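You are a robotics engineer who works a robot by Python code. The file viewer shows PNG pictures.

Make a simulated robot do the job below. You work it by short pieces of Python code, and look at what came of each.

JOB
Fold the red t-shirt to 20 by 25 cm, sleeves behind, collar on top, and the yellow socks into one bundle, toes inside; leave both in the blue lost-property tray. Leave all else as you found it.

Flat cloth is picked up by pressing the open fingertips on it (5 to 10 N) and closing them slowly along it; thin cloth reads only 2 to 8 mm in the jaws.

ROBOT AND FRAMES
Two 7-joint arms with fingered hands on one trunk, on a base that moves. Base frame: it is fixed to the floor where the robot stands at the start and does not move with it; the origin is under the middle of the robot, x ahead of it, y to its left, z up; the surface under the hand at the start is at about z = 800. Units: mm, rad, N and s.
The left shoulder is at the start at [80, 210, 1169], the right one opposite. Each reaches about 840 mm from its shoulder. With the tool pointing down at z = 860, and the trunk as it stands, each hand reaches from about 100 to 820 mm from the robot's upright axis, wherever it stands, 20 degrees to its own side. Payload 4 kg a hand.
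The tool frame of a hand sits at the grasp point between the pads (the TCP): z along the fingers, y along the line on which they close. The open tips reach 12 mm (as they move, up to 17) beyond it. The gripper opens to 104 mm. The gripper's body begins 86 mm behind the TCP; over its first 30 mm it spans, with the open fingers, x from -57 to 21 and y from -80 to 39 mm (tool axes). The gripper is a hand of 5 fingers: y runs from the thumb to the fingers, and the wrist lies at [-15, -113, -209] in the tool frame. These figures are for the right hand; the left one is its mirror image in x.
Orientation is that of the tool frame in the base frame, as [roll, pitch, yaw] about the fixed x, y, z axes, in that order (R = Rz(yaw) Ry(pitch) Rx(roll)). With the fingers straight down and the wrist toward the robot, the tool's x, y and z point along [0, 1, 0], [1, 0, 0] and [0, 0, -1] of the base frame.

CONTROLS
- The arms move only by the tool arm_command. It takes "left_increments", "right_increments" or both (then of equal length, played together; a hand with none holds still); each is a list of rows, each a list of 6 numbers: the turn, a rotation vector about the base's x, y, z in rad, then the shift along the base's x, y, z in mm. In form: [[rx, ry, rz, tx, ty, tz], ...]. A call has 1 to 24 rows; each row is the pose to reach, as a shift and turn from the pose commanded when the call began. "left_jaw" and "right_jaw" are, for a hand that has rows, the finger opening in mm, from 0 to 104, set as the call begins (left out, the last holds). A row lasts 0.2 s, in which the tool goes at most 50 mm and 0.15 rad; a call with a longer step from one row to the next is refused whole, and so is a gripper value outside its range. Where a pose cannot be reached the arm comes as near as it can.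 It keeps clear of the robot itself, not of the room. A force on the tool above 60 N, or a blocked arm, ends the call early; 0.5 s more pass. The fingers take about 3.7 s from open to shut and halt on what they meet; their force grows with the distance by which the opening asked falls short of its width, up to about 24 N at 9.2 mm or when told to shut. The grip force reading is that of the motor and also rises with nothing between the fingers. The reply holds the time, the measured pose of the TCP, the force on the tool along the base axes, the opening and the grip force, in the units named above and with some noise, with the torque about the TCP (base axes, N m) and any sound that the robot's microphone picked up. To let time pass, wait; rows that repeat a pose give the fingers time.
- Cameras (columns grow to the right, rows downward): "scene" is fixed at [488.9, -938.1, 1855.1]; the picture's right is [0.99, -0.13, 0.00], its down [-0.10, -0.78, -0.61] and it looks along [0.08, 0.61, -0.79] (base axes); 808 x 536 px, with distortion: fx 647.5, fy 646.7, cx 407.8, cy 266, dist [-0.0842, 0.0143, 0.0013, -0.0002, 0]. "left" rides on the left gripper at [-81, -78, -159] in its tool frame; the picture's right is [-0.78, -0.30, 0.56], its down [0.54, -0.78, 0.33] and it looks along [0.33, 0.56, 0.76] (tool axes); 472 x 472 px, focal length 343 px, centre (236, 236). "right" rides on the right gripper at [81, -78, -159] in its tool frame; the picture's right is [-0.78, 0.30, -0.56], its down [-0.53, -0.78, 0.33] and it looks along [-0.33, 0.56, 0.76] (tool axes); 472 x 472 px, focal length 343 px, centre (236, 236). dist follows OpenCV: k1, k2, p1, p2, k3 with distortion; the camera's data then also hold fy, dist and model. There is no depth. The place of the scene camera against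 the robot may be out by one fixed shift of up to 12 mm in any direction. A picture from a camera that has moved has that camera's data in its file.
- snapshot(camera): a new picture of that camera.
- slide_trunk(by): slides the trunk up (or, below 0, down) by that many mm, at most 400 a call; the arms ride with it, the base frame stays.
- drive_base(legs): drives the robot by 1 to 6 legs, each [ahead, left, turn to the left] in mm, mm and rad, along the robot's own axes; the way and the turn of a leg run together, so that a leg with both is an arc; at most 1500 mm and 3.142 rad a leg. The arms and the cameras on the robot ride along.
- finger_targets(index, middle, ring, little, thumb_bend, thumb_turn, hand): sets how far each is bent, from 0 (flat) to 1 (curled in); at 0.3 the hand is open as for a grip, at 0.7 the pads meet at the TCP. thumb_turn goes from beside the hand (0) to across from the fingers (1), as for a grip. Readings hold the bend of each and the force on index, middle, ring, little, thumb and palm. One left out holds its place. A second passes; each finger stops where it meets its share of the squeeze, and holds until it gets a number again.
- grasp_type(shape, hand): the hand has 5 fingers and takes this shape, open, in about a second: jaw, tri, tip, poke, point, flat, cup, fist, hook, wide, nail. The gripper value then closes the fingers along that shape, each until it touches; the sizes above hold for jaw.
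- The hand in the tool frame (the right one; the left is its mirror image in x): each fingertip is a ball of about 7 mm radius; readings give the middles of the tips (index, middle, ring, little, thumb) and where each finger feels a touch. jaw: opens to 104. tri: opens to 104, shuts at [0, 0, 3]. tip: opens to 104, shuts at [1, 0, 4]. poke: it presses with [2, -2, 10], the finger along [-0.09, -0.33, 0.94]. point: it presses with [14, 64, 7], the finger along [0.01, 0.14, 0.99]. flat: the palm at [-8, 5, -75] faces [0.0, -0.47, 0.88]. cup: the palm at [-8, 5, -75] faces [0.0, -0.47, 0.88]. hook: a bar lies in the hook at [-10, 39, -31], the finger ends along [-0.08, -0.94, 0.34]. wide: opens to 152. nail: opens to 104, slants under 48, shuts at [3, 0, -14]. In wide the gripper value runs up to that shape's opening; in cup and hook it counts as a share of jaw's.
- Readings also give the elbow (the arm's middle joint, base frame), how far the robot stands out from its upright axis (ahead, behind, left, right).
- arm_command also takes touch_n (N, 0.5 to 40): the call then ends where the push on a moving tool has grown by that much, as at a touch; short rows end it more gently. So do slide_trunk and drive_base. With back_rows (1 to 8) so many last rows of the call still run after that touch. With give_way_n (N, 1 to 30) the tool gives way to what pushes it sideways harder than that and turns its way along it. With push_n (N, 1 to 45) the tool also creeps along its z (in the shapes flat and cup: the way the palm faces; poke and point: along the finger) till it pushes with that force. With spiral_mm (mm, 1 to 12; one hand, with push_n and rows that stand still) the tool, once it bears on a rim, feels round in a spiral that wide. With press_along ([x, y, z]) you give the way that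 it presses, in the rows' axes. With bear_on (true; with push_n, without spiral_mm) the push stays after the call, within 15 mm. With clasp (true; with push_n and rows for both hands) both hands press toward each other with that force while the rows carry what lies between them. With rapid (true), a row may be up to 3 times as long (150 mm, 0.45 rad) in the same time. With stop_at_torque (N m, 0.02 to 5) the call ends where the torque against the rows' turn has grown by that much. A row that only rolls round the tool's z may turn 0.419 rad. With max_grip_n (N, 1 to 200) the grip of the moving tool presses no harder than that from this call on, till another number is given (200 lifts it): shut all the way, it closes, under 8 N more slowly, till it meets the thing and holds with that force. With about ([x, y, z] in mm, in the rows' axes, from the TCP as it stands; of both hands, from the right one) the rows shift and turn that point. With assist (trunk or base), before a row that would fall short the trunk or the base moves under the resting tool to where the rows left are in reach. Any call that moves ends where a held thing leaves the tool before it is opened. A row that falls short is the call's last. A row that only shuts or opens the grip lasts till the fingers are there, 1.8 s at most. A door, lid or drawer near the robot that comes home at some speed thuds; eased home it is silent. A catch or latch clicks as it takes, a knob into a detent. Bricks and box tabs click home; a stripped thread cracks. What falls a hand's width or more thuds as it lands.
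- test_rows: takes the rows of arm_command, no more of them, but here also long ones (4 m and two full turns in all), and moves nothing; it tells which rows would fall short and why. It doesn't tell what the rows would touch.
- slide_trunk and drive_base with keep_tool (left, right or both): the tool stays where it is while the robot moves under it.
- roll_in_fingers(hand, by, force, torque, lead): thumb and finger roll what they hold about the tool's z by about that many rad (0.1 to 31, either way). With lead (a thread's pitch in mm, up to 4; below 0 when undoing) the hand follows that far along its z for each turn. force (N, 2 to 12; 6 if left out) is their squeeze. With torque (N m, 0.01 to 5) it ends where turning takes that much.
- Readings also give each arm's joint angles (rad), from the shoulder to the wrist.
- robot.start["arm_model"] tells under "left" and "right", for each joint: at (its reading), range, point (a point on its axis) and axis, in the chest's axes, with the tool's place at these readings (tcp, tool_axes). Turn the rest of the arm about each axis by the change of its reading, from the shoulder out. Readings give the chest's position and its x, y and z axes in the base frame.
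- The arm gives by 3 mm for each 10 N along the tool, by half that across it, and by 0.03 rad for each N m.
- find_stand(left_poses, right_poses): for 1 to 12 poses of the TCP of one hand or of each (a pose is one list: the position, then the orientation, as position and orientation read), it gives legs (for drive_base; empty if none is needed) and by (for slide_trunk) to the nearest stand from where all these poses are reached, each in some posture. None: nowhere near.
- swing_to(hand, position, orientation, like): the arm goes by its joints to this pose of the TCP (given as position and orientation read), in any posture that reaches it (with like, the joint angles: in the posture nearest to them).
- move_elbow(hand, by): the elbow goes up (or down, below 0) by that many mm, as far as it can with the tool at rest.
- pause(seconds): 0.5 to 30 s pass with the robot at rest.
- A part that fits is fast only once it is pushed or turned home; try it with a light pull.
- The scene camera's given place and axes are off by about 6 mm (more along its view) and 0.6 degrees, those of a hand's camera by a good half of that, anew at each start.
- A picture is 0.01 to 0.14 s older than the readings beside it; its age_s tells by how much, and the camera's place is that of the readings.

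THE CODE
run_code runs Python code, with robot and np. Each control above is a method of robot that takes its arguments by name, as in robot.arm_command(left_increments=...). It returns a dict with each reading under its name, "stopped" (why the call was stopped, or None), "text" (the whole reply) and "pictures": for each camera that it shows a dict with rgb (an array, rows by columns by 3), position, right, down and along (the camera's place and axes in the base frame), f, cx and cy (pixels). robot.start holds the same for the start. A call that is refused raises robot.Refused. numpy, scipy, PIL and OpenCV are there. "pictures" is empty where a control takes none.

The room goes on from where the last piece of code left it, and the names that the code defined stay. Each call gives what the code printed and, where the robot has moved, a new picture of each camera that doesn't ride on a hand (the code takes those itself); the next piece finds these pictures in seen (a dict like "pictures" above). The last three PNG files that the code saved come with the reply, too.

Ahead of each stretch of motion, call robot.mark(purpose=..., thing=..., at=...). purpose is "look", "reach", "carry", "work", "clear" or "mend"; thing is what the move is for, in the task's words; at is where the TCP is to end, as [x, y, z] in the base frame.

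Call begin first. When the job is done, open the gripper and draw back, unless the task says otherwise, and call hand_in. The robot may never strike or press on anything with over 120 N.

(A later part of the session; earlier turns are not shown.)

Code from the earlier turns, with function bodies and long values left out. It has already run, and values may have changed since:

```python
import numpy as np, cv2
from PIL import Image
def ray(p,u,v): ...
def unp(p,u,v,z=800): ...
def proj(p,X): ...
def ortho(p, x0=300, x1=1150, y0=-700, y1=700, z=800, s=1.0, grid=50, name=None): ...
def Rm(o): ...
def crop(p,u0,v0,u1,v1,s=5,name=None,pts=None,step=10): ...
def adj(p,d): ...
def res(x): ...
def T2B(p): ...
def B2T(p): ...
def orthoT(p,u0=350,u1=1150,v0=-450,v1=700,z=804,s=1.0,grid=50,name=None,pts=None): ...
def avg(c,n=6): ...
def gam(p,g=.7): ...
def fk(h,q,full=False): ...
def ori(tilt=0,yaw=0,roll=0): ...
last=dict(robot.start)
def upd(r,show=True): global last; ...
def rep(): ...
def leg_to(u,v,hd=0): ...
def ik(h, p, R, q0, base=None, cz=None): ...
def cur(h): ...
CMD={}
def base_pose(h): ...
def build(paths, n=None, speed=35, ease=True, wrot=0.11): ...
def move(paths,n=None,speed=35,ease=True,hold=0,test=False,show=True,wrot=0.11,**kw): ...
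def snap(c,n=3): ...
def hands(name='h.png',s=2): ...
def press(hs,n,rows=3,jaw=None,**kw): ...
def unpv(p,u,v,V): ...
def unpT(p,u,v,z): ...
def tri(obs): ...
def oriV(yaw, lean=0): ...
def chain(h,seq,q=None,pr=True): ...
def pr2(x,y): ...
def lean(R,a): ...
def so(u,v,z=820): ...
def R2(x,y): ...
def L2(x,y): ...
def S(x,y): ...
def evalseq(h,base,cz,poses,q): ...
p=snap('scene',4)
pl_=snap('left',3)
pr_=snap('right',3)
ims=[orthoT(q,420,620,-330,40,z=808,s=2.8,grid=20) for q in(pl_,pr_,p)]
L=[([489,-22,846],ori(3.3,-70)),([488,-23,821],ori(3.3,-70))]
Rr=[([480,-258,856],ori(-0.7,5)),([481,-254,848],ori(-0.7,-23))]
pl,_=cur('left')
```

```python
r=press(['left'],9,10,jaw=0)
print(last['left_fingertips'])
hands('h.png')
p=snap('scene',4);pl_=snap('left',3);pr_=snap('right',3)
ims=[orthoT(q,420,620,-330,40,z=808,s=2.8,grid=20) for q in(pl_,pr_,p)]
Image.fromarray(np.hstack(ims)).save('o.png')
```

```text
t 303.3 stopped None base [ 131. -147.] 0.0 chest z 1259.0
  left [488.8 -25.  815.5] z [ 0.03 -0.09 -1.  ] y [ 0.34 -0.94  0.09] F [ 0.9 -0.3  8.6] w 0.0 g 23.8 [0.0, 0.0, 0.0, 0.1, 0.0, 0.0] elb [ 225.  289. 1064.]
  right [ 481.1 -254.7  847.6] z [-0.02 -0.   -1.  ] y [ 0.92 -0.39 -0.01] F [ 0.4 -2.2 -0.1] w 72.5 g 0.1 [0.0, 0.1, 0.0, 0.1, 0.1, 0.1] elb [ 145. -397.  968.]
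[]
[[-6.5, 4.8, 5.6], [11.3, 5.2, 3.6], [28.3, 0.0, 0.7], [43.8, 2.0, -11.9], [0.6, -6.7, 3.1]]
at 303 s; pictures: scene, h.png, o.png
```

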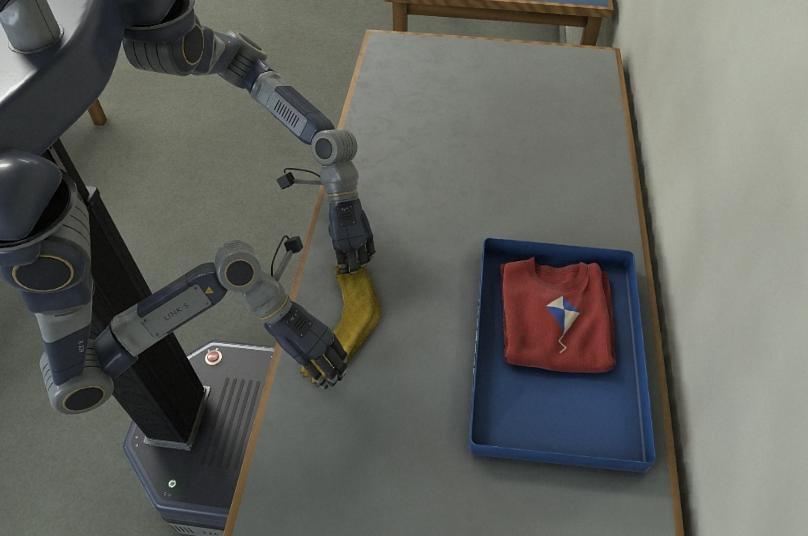

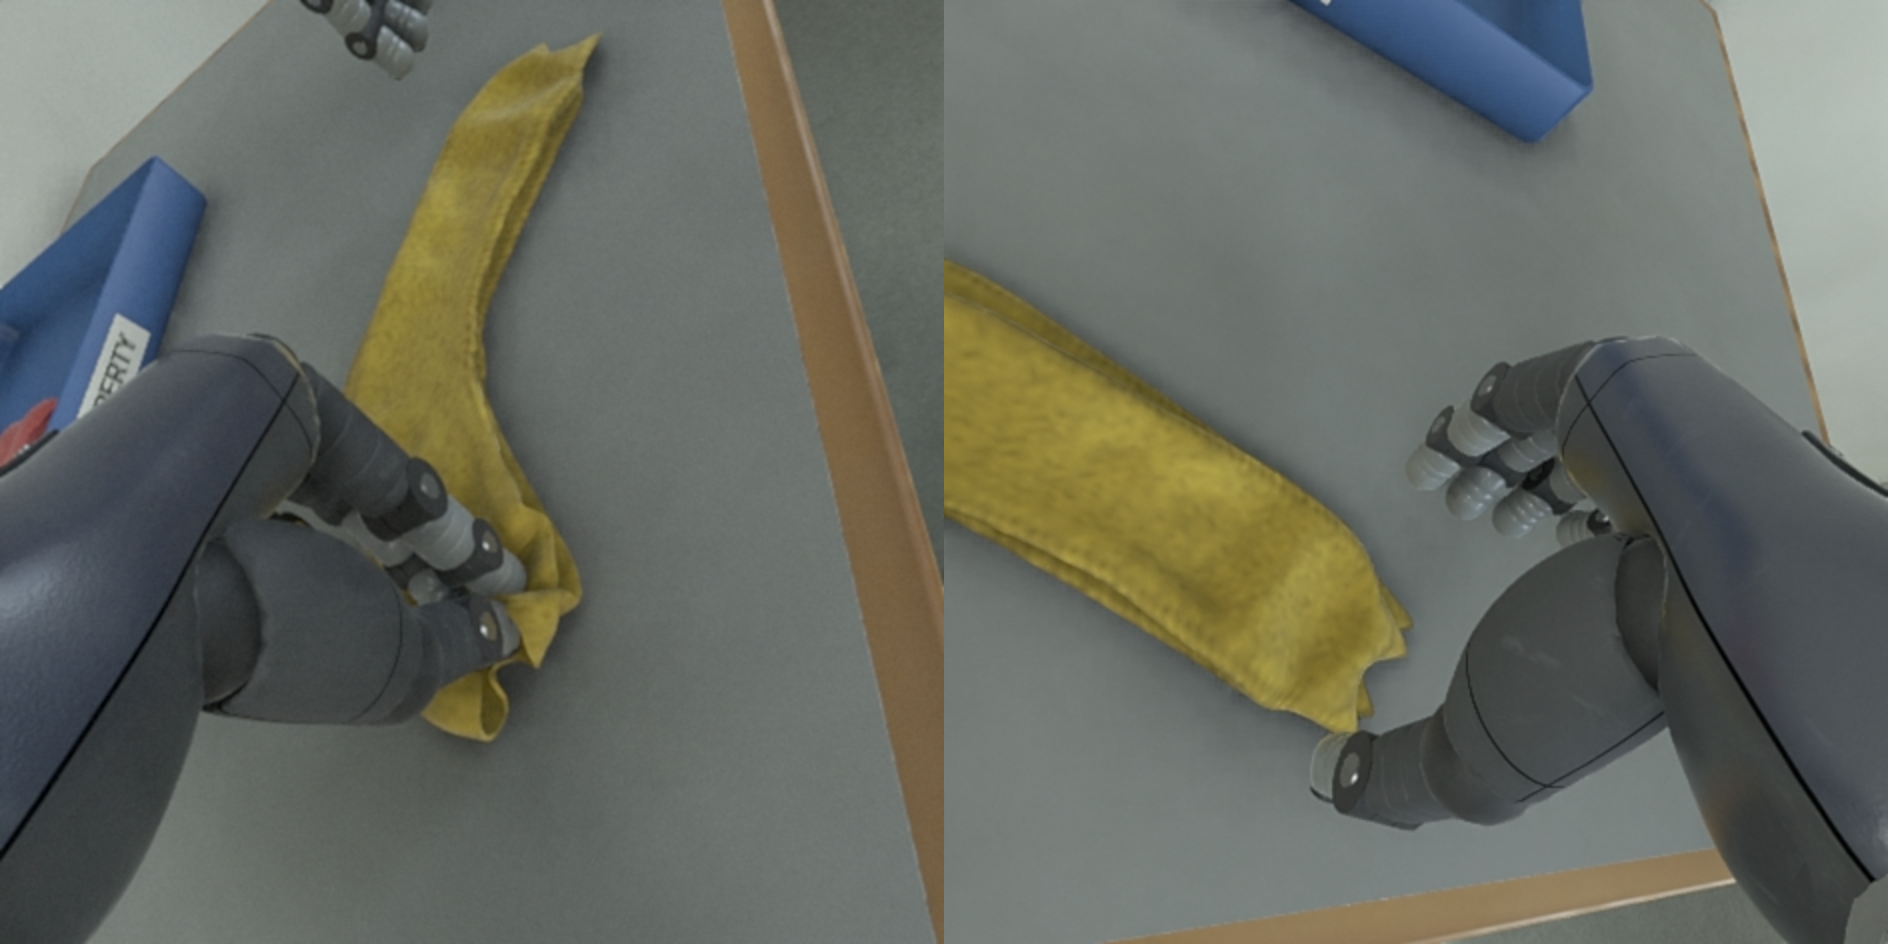

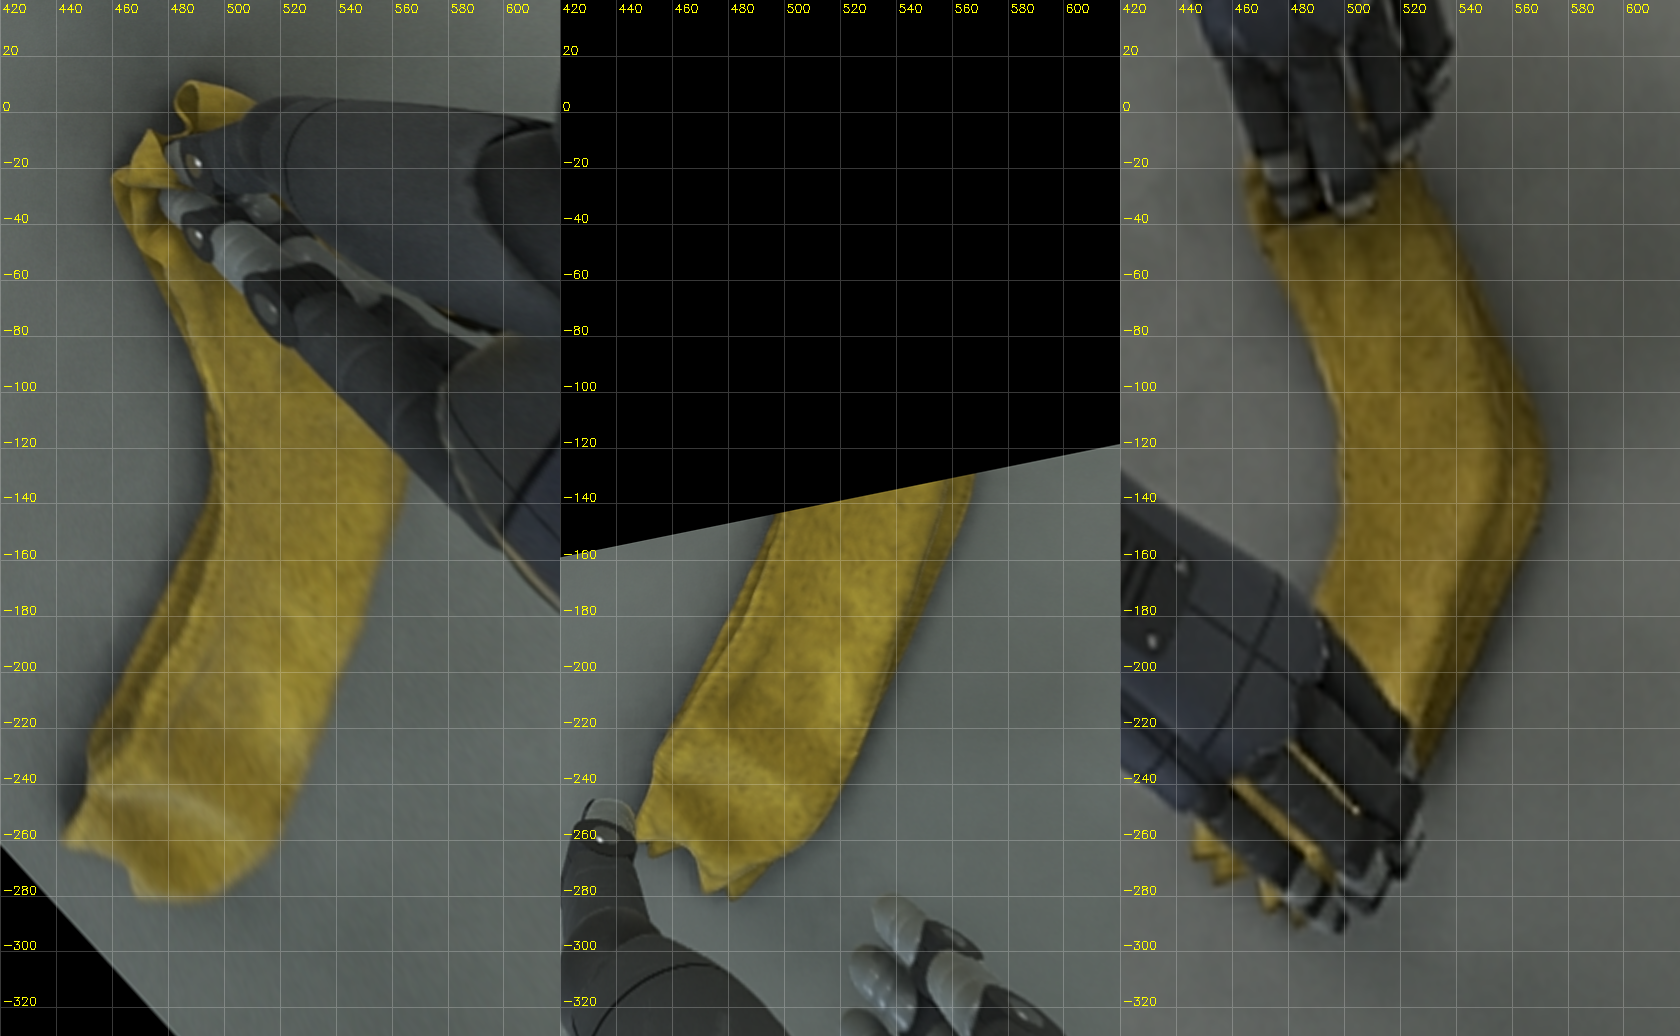

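```python
r=move({'right':[([482.5,-248,830],ori(-0.5,-23)),([482.5,-247,817],ori(-0.5,-23))]},n=3,show=False)
r=press(['right'],6,3)
pr0=snap('right',2)
r=press(['right'],6,14,jaw=0)
print(last['right_fingertips'])
hands('h.png')
```

```text
["right joints allow a turn about the tool's z of: [0.873, -2.443]"]
t 305.5 stopped None base [ 131. -147.] 0.0 chest z 1259.1
  left [488.7 -24.9 815.5] z [ 0.03 -0.09 -1.  ] y [ 0.34 -0.94  0.09] F [ 1.4 -0.5  8.5] w 0.0 g 24.0 [0.1, 0.0, 0.0, 0.0, 0.0, 0.0] elb [ 225.  289. 1064.]
  right [ 483.2 -247.1  812.2] z [ 0.    0.01 -1.  ] y [ 0.92 -0.4  -0.  ] F [-1.  -0.4  4.2] w 72.0 g 0.1 [0.0, 5.2, 0.0, 0.1, 0.0, 0.1] elb [ 139. -400.  970.]
[]
t 313.2 stopped None base [ 131. -147.] 0.0 chest z 1259.1
  left [488.5 -24.9 815.5] z [ 0.03 -0.09 -1.  ] y [ 0.34 -0.94  0.09] F [ 1.2 -0.4  8.2] w 0.0 g 23.6 [0.1, 0.0, 0.1, 0.0, 0.0, 0.0] elb [ 225.  289. 1064.]
  right [ 481.8 -246.3  812.7] z [-0.    0.01 -1.  ] y [ 0.92 -0.39 -0.01] F [-2.9  0.7  5.9] w 14.0 g 23.7 [4.9, 0.0, 0.0, 0.0, 0.1, 0.0] elb [ 138. -400.  970.]
[]
[[7.9, 28.5, 3.0], [-10.5, 30.1, 3.7], [-27.4, 25.7, 0.5], [-42.5, 27.6, -11.7], [1.1, 15.6, -2.7]]
at 313 s; pictures: scene, h.png
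```

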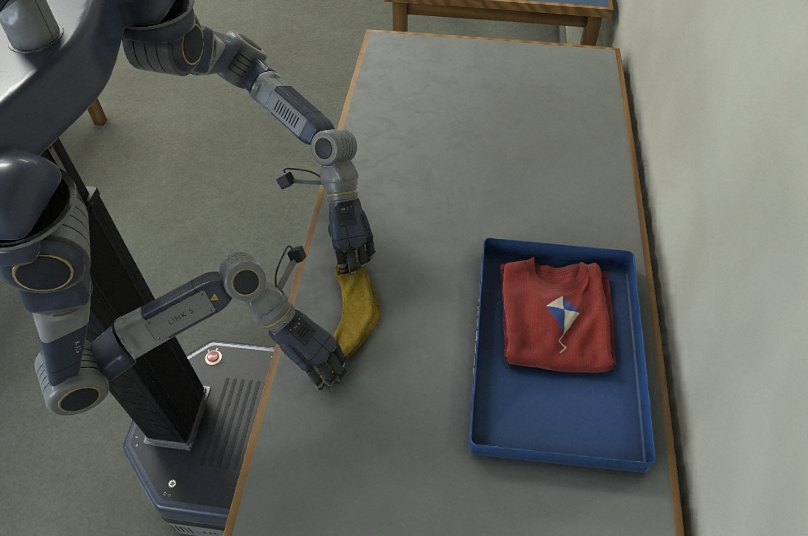

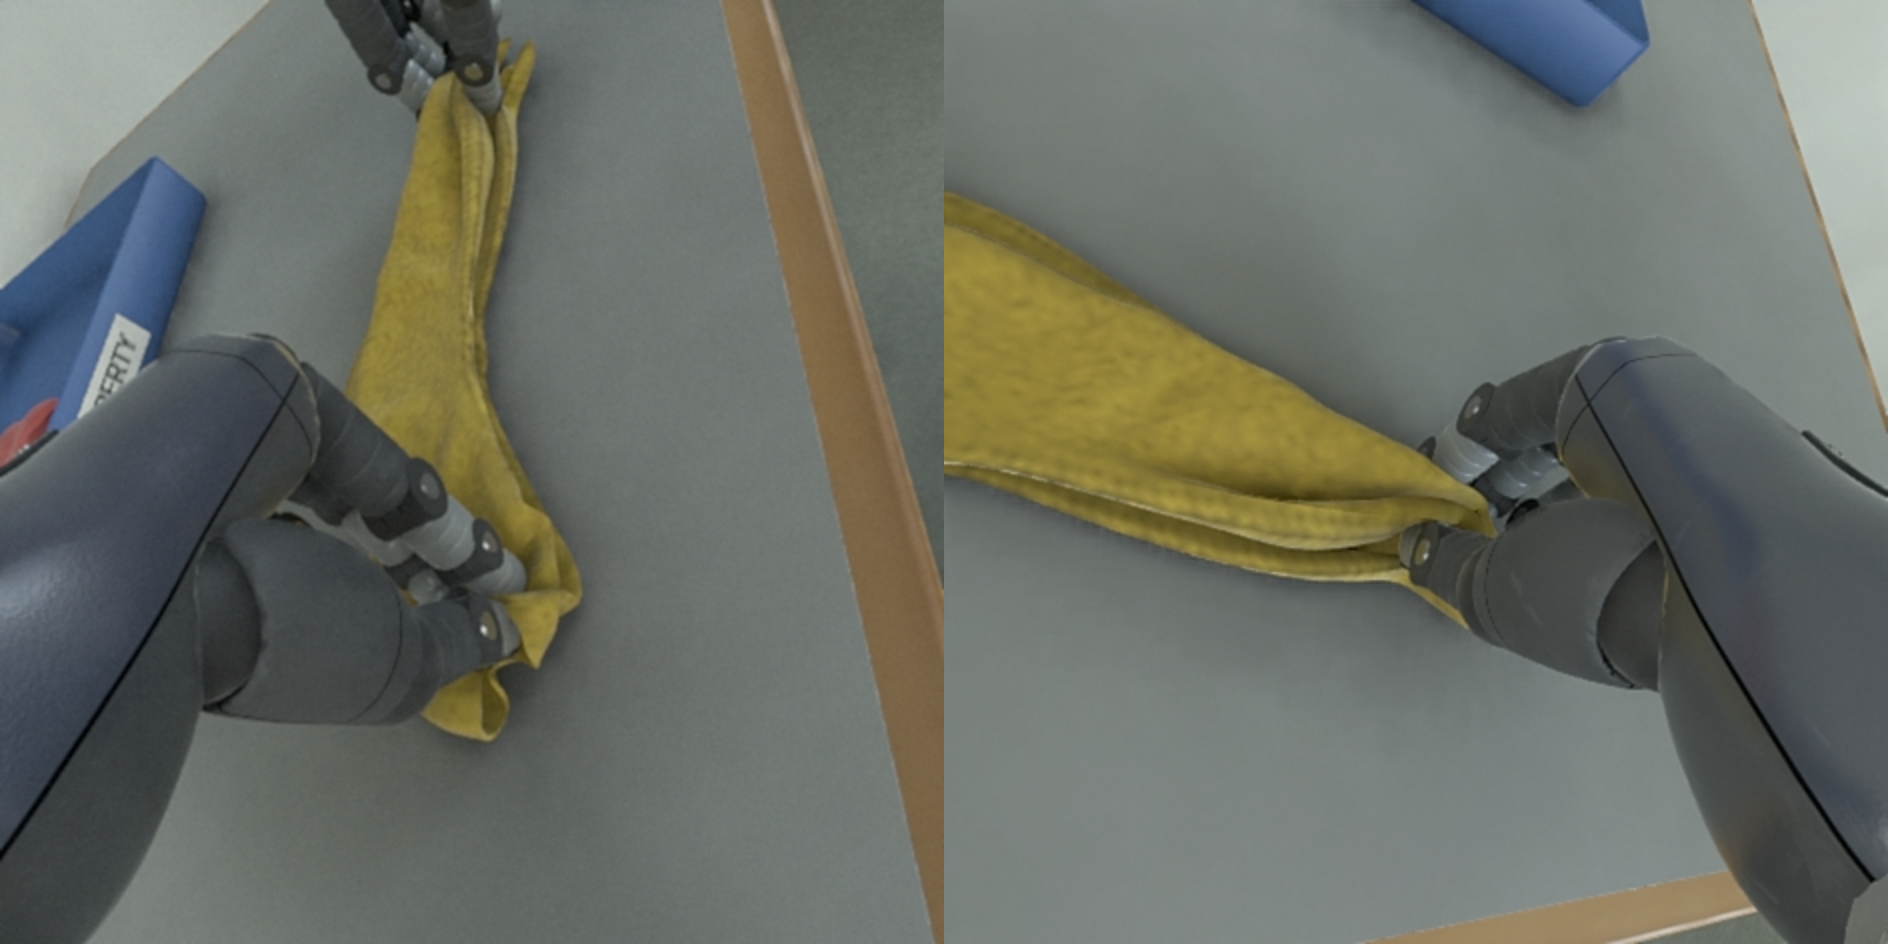

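```python
robot.mark(purpose='work',thing='yellow socks, toes folded in',at=list(T2B([524,-127,830])))
CMD.pop('right',None)
r=move({'right':[([489,-247,826],ori(0,-23)),([497,-224,852],ori(0,-21))]},n=5)
print(last['right_fingertips'])
hands('h.png')
```

```text
t 314.6 stopped None base [ 131. -147.] 0.0 chest z 1259.0
  left [488.7 -24.9 815.5] z [ 0.03 -0.09 -1.  ] y [ 0.34 -0.94  0.09] F [ 0.4 -0.1  8.7] w 0.0 g 24.1 [0.0, 0.0, 0.1, 0.0, 0.0, 0.0] elb [ 225.  289. 1064.]
  right [ 496.9 -224.8  849.6] z [-0.01 -0.   -1.  ] y [ 0.93 -0.36 -0.01] F [ 0.2 -0.  -1.1] w 14.0 g 23.8 [0.0, 0.1, 0.0, 0.0, 0.0, 0.0] elb [ 173. -385.  962.]
["right joints allow a turn about the tool's z of: [0.698, -2.443]"]
[[7.4, 29.1, 4.2], [-10.5, 30.1, 3.7], [-28.1, 24.4, 0.6], [-42.5, 27.6, -11.7], [1.1, 15.6, -2.7]]
at 315 s; pictures: scene, h.png
```

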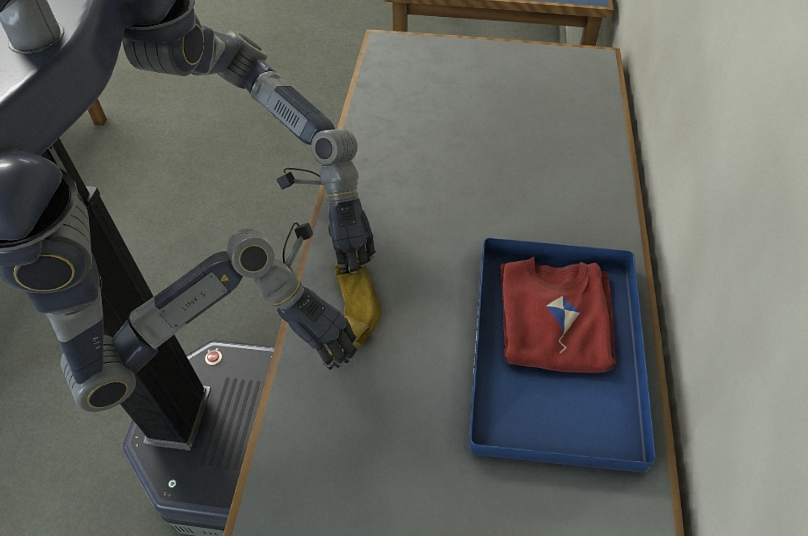

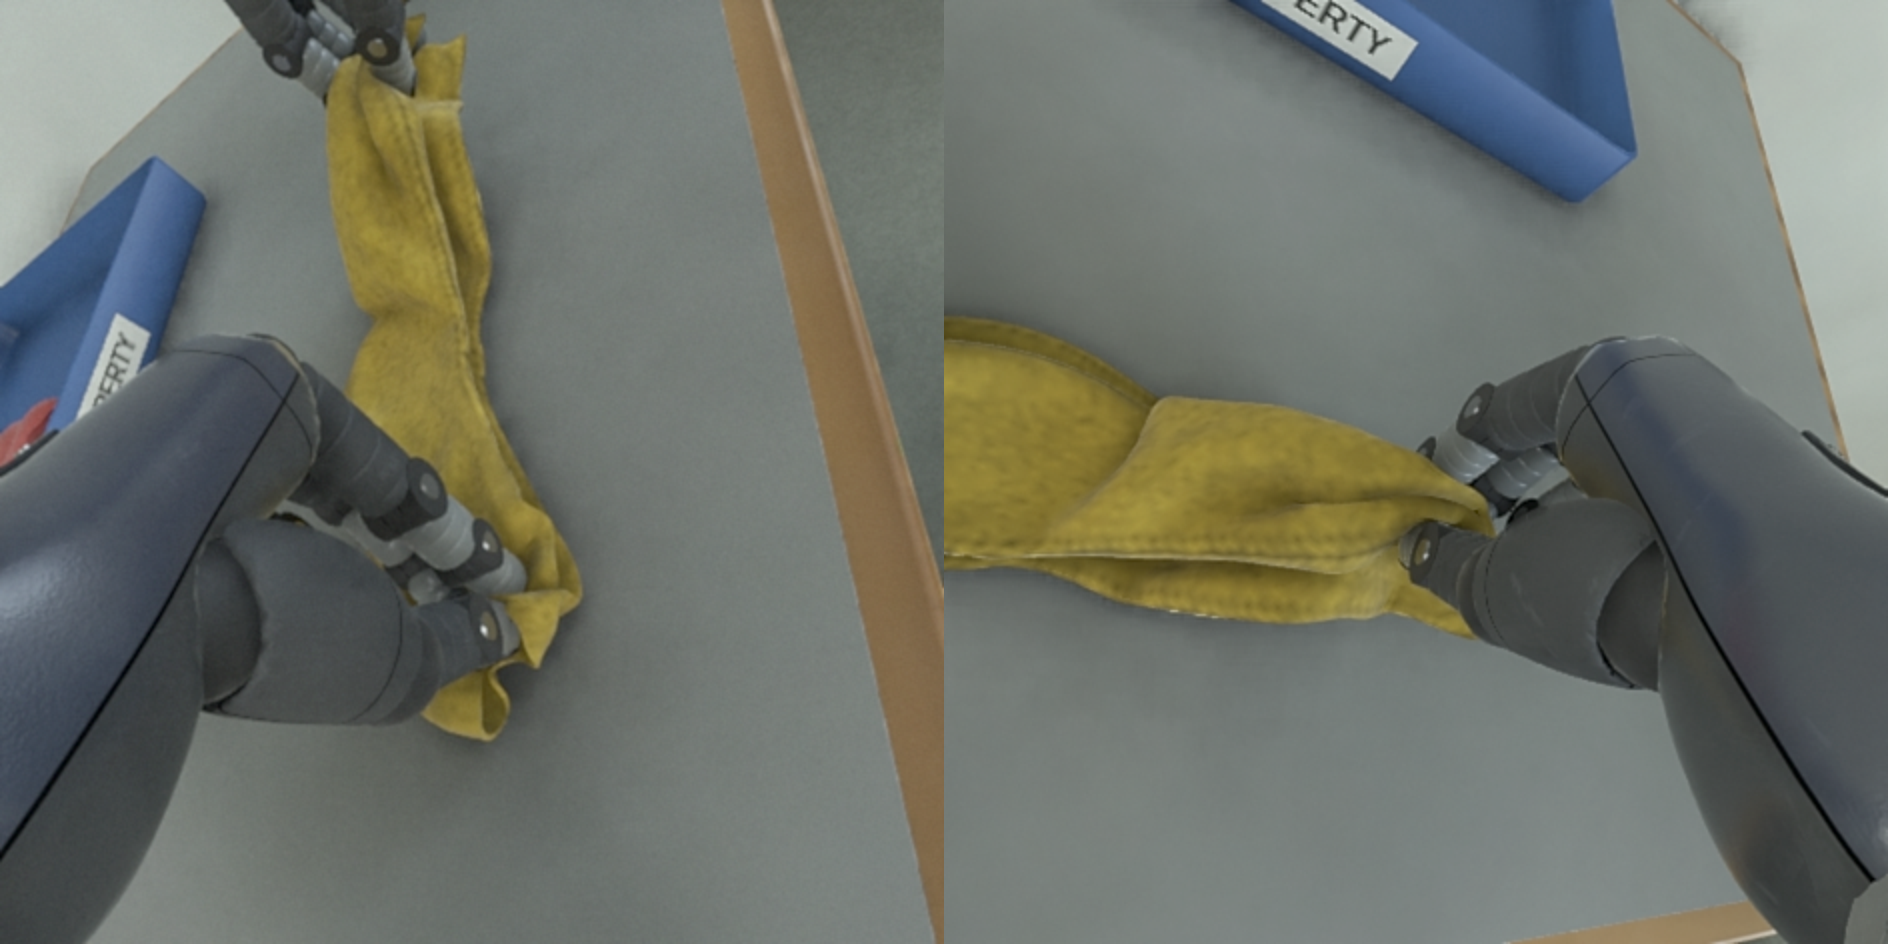

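```python
robot.mark(purpose='mend',thing='yellow socks, toes',at=list(T2B([470,-272,814])))
r=move({'right':[([474,-238,832],ori(0,-23)),([466,-241,816],ori(0,-23))]},n=4,show=False)
r=move({'right':[([474,-244,815],ori(0,-23))]},n=10,ease=False,right_jaw=62)
print(last['right_fingertips'])
hands('h.png')
```

```text
["right joints allow a turn about the tool's z of: [0.873, -2.443]"]
t 318.6 stopped None base [ 131. -147.] 0.0 chest z 1259.0
  left [488.6 -24.8 815.5] z [ 0.03 -0.09 -1.  ] y [ 0.34 -0.94  0.09] F [ 0.6 -0.   8.8] w 0.0 g 24.2 [0.1, 0.1, 0.1, 0.1, 0.1, 0.1] elb [ 225.  289. 1064.]
  right [ 473.8 -244.5  813. ] z [-0.01 -0.   -1.  ] y [ 0.92 -0.39 -0.01] F [-1.4  0.6 -0.3] w 62.7 g 0.1 [0.0, 0.0, 0.0, 0.1, 0.0, 0.0] elb [ 137. -402.  971.]
["right joints allow a turn about the tool's z of: [0.873, -2.443]"]
[[5.9, 38.3, 3.9], [-10.3, 37.8, 4.0], [-28.6, 37.6, -0.3], [-41.6, 40.9, -12.4], [-0.1, -39.6, 2.3]]
at 319 s; pictures: scene, h.png
```

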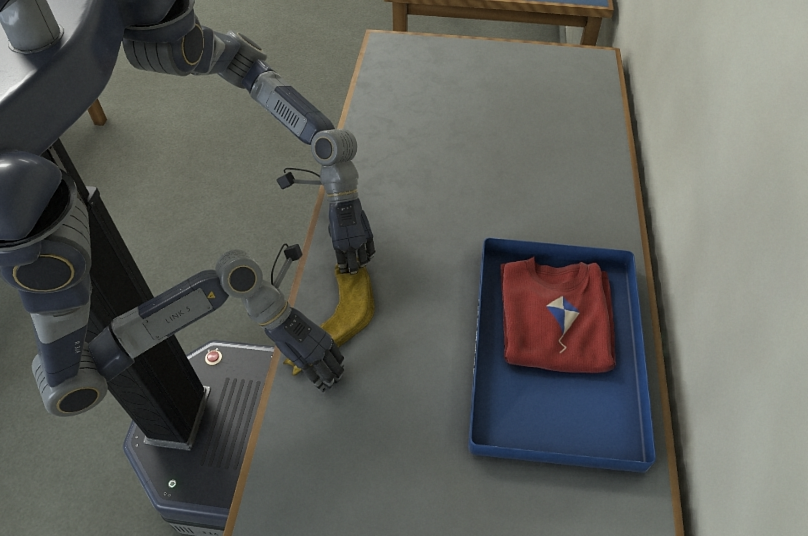

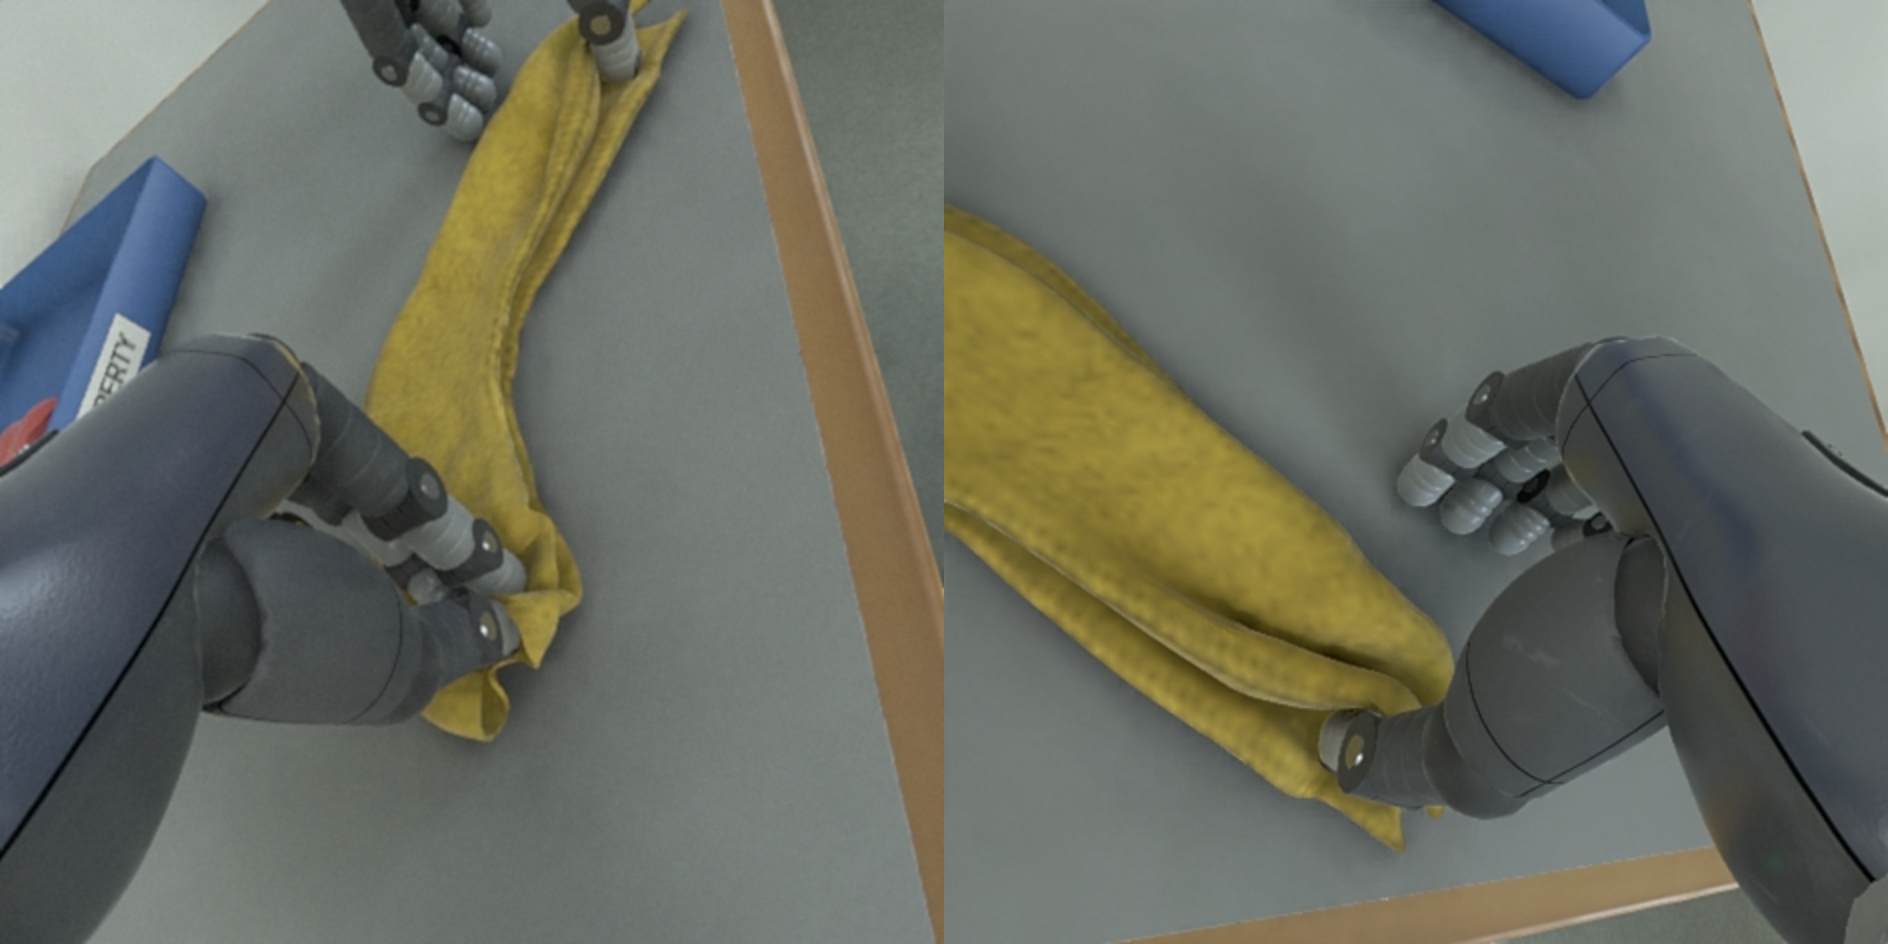

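```python
Rr=[([472,-245,842],ori(0,-15)),([440,-246,858],ori(2,48))]
move({'right':Rr},wrot=.13,test=True)
r=move({'right':Rr},wrot=.13,right_jaw=36)
hands('h.png')
p=snap('scene',4);pl_=snap('left',3);pr_=snap('right',3)
ims=[orthoT(q,380,600,-310,20,z=808,s=2.8,grid=20) for q in(pl_,pr_,p)]
Image.fromarray(np.hstack(ims)).save('o.png')
```

```text
12 rows: every row is in reach
right fingertips at the last pose, as now bent (base frame): [[392.0, -323.0, 853.0], [402.0, -338.0, 853.0], [411.0, -352.0, 857.0], [421.0, -362.0, 869.0], [331.0, -371.0, 851.0]]
t 321.4 stopped None base [ 131. -147.] 0.0 chest z 1259.2
  left [488.7 -24.9 815.5] z [ 0.03 -0.09 -1.  ] y [ 0.34 -0.94  0.09] F [0.  0.3 7.7] w 0.0 g 24.1 [0.0, 0.0, 0.0, 0.0, 0.1, 0.0] elb [ 225.  289. 1064.]
  right [ 439.9 -246.6  855.5] z [ 0.02  0.02 -1.  ] y [0.67 0.74 0.03] F [ 1.6 -0.  -0.9] w 35.0 g 0.0 [0.0, 0.0, 0.0, 0.0, 0.1, 0.1] elb [  94. -444.  995.]
["right joints allow a turn about the tool's z of: [1.92, -1.047]"]
at 321 s; pictures: scene, h.png, o.png
```

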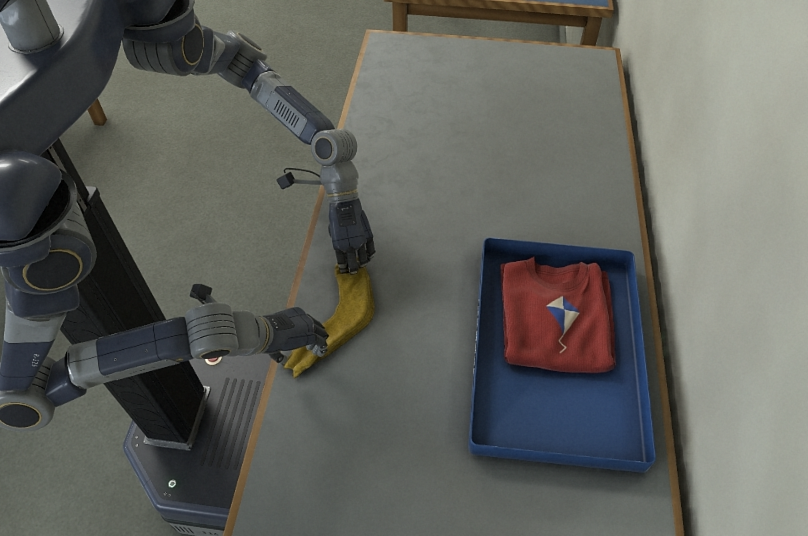

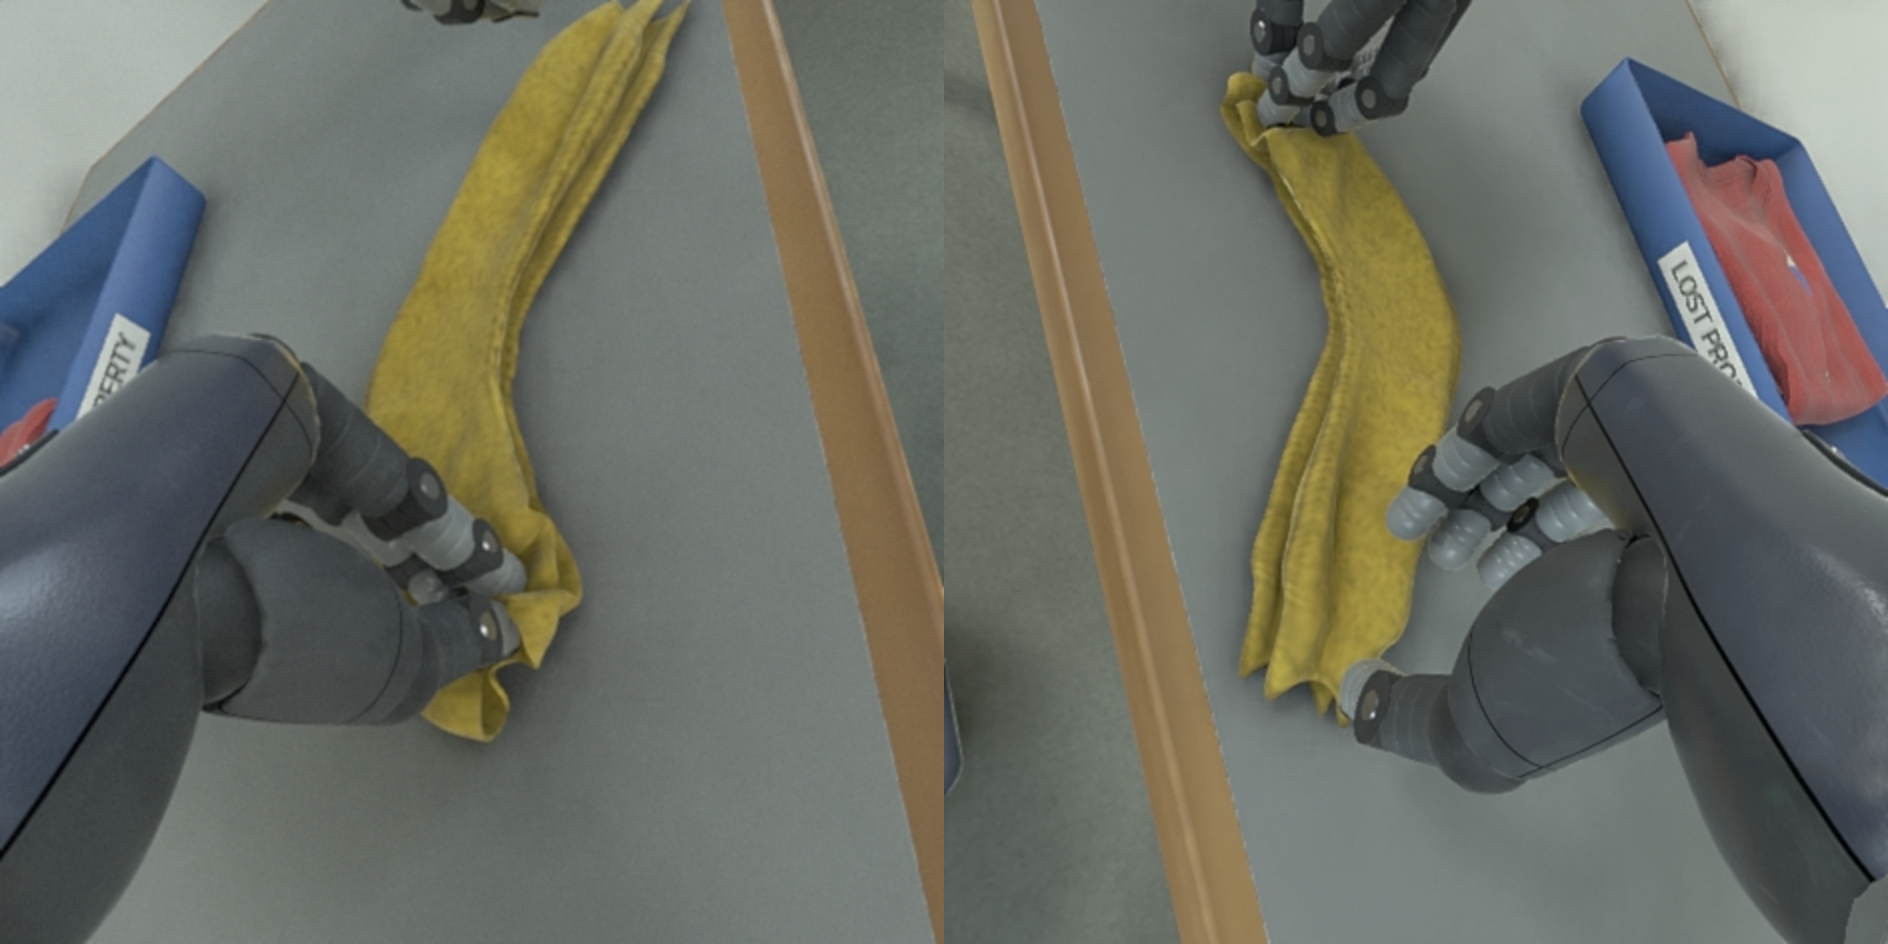

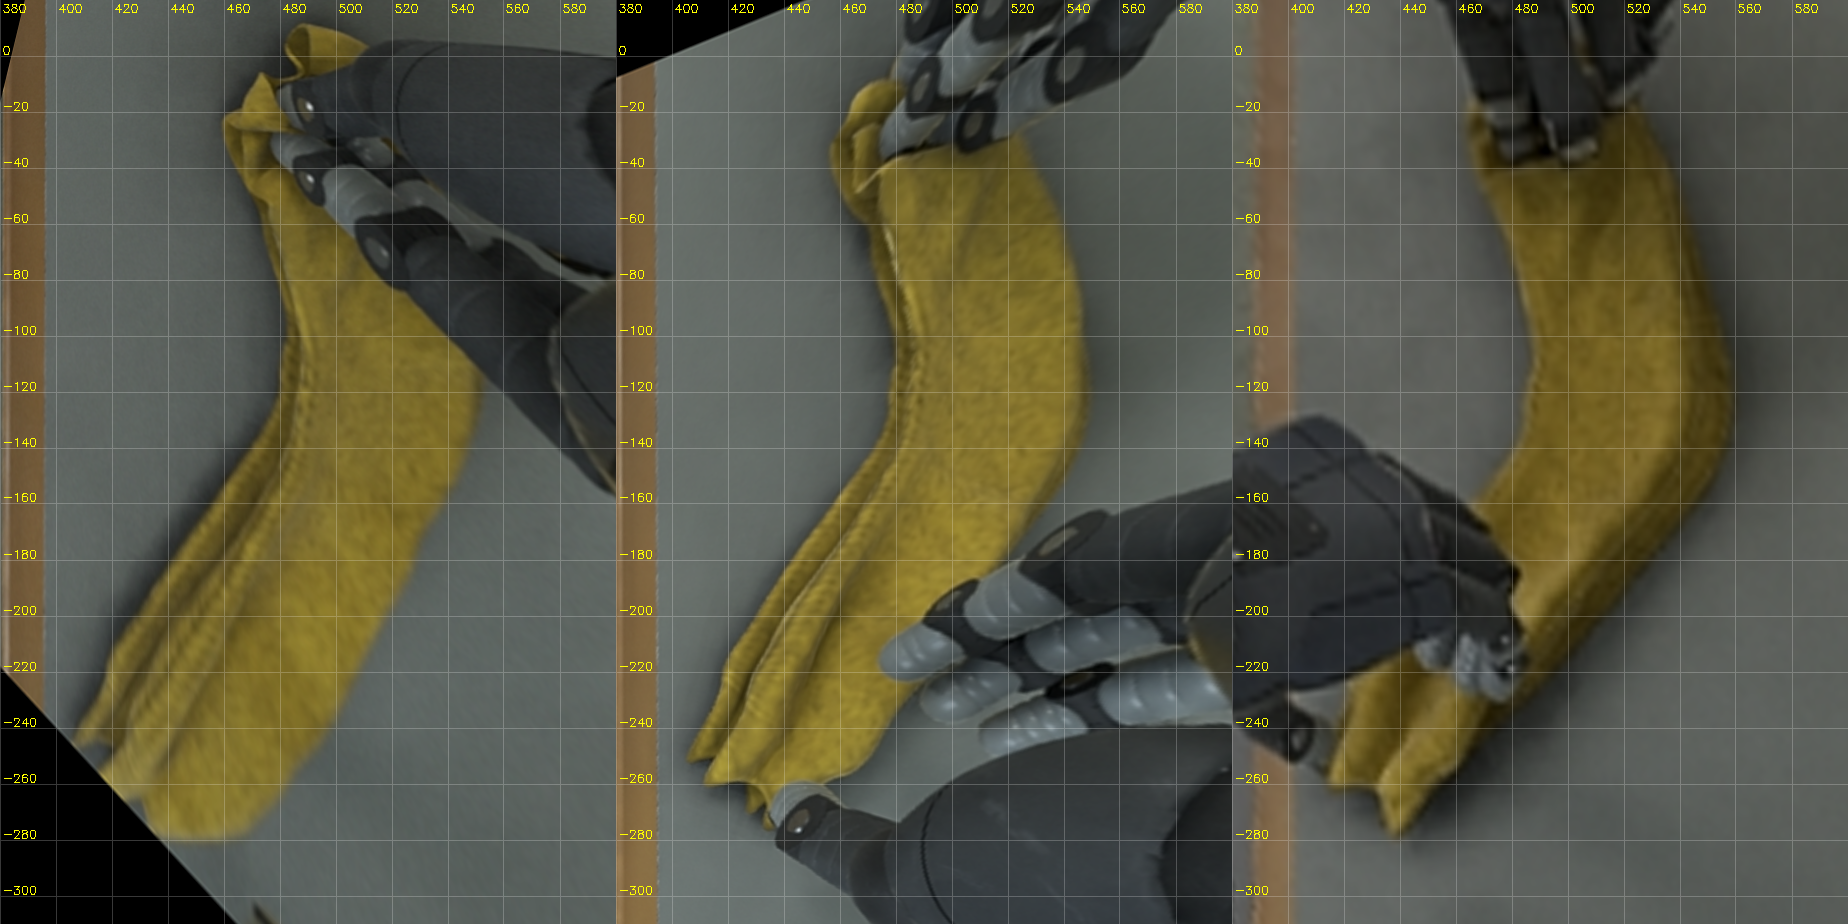

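```python
r=move({'right':[([434,-250,838],ori(3.6,57)),([433.5,-250.5,820],ori(3.6,57))]},n=4,show=False)
r=press(['right'],8,5)
pr_=snap('right',3)
Image.fromarray(cv2.resize(gam(pr_,.8)['rgb'][190:410,130:350],(900,900),interpolation=cv2.INTER_CUBIC)).save('h.png')
```

```text
["right joints allow a turn about the tool's z of: [2.269, -1.047]"]
t 324.2 stopped None base [ 131. -147.] 0.0 chest z 1259.2
  left [488.5 -25.  815.5] z [ 0.03 -0.09 -1.  ] y [ 0.34 -0.94  0.09] F [0.4 0.7 7.7] w 0.0 g 23.9 [0.1, 0.1, 0.0, 0.0, 0.1, 0.1] elb [ 225.  289. 1064.]
  right [ 433.9 -250.6  814. ] z [ 0.04  0.05 -1.  ] y [0.55 0.84 0.06] F [-0.3 -2.4  7. ] w 35.6 g 0.0 [0.0, 0.0, 0.0, 0.0, 3.2, 0.1] elb [  89. -452. 1000.]
[]
at 324 s; pictures: scene, h.png
```

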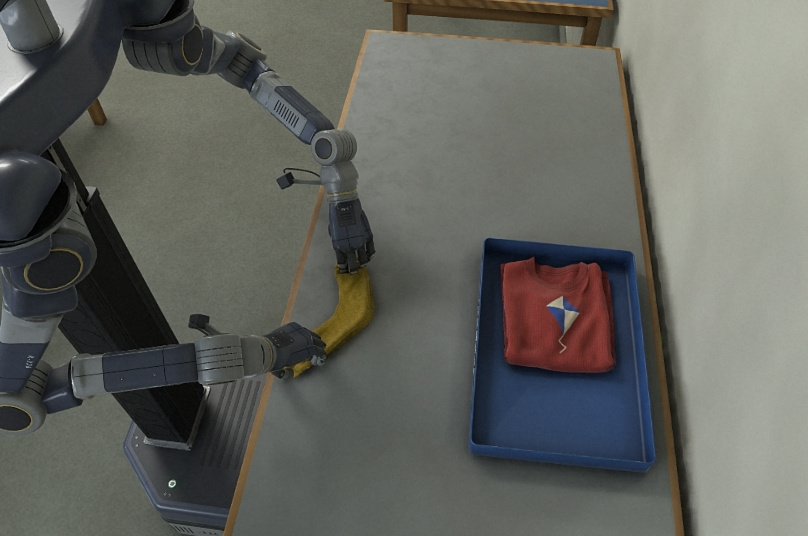

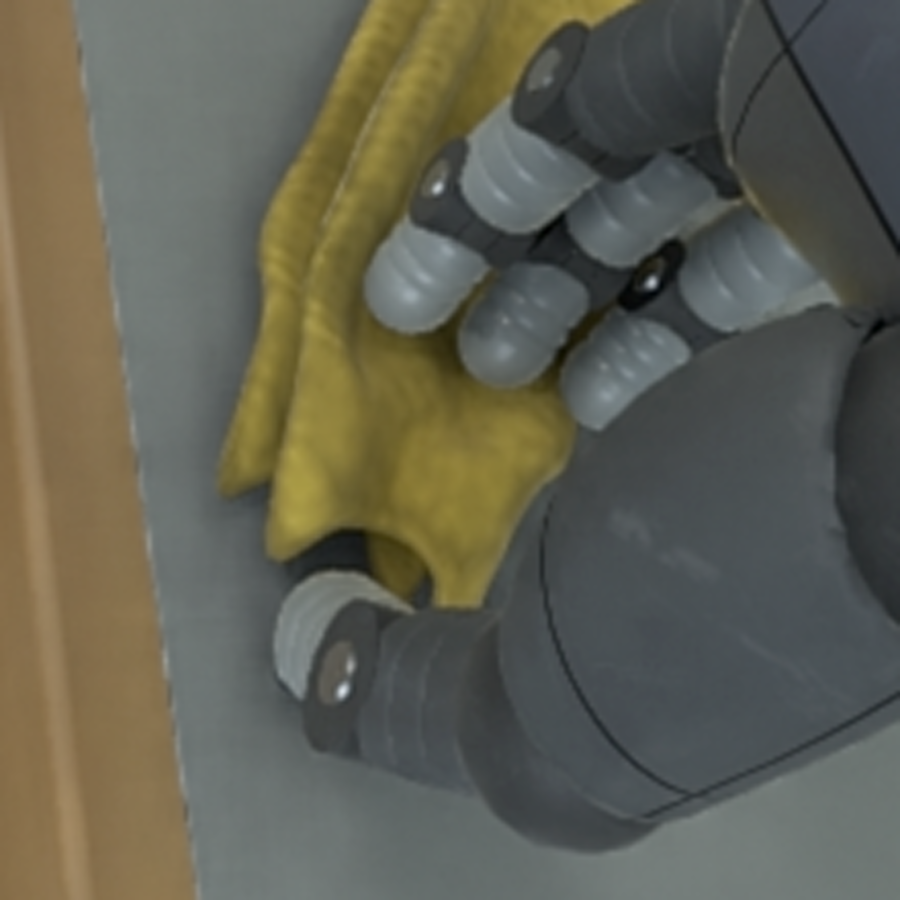

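```python
fr=[0,.1,.25,.4,.55,.7,.85,1,1,1]
dr=T2B(np.array([0.545,0.839,0])*12)
r=robot.arm_command(right_increments=[[0,0,0,*map(float,dr*f)] for f in fr],right_jaw=0,push_n=8);upd(r);CMD.pop('right',None)
print(last['right_fingertips'])
hands('h.png')
```

```text
t 328.6 stopped None base [ 131. -147.] 0.0 chest z 1259.2
  left [488.2 -24.7 815.6] z [ 0.03 -0.08 -1.  ] y [ 0.34 -0.94  0.09] F [0.6 0.4 7.5] w 0.0 g 23.8 [0.1, 0.1, 0.1, 0.1, 0.1, 0.0] elb [ 225.  289. 1064.]
  right [ 440.5 -240.7  814.6] z [ 0.04  0.05 -1.  ] y [0.55 0.84 0.06] F [-2.6 -3.3  8.3] w 0.0 g 23.8 [0.1, 0.0, 0.0, 0.0, 0.0, 0.0] elb [  97. -447.  995.]
[[2.0, 9.6, 5.0], [-11.7, 5.0, 4.0], [-27.5, 0.9, -0.1], [-42.1, 1.5, -11.2], [-0.4, -5.3, 3.3]]
at 329 s; pictures: scene, h.png
```

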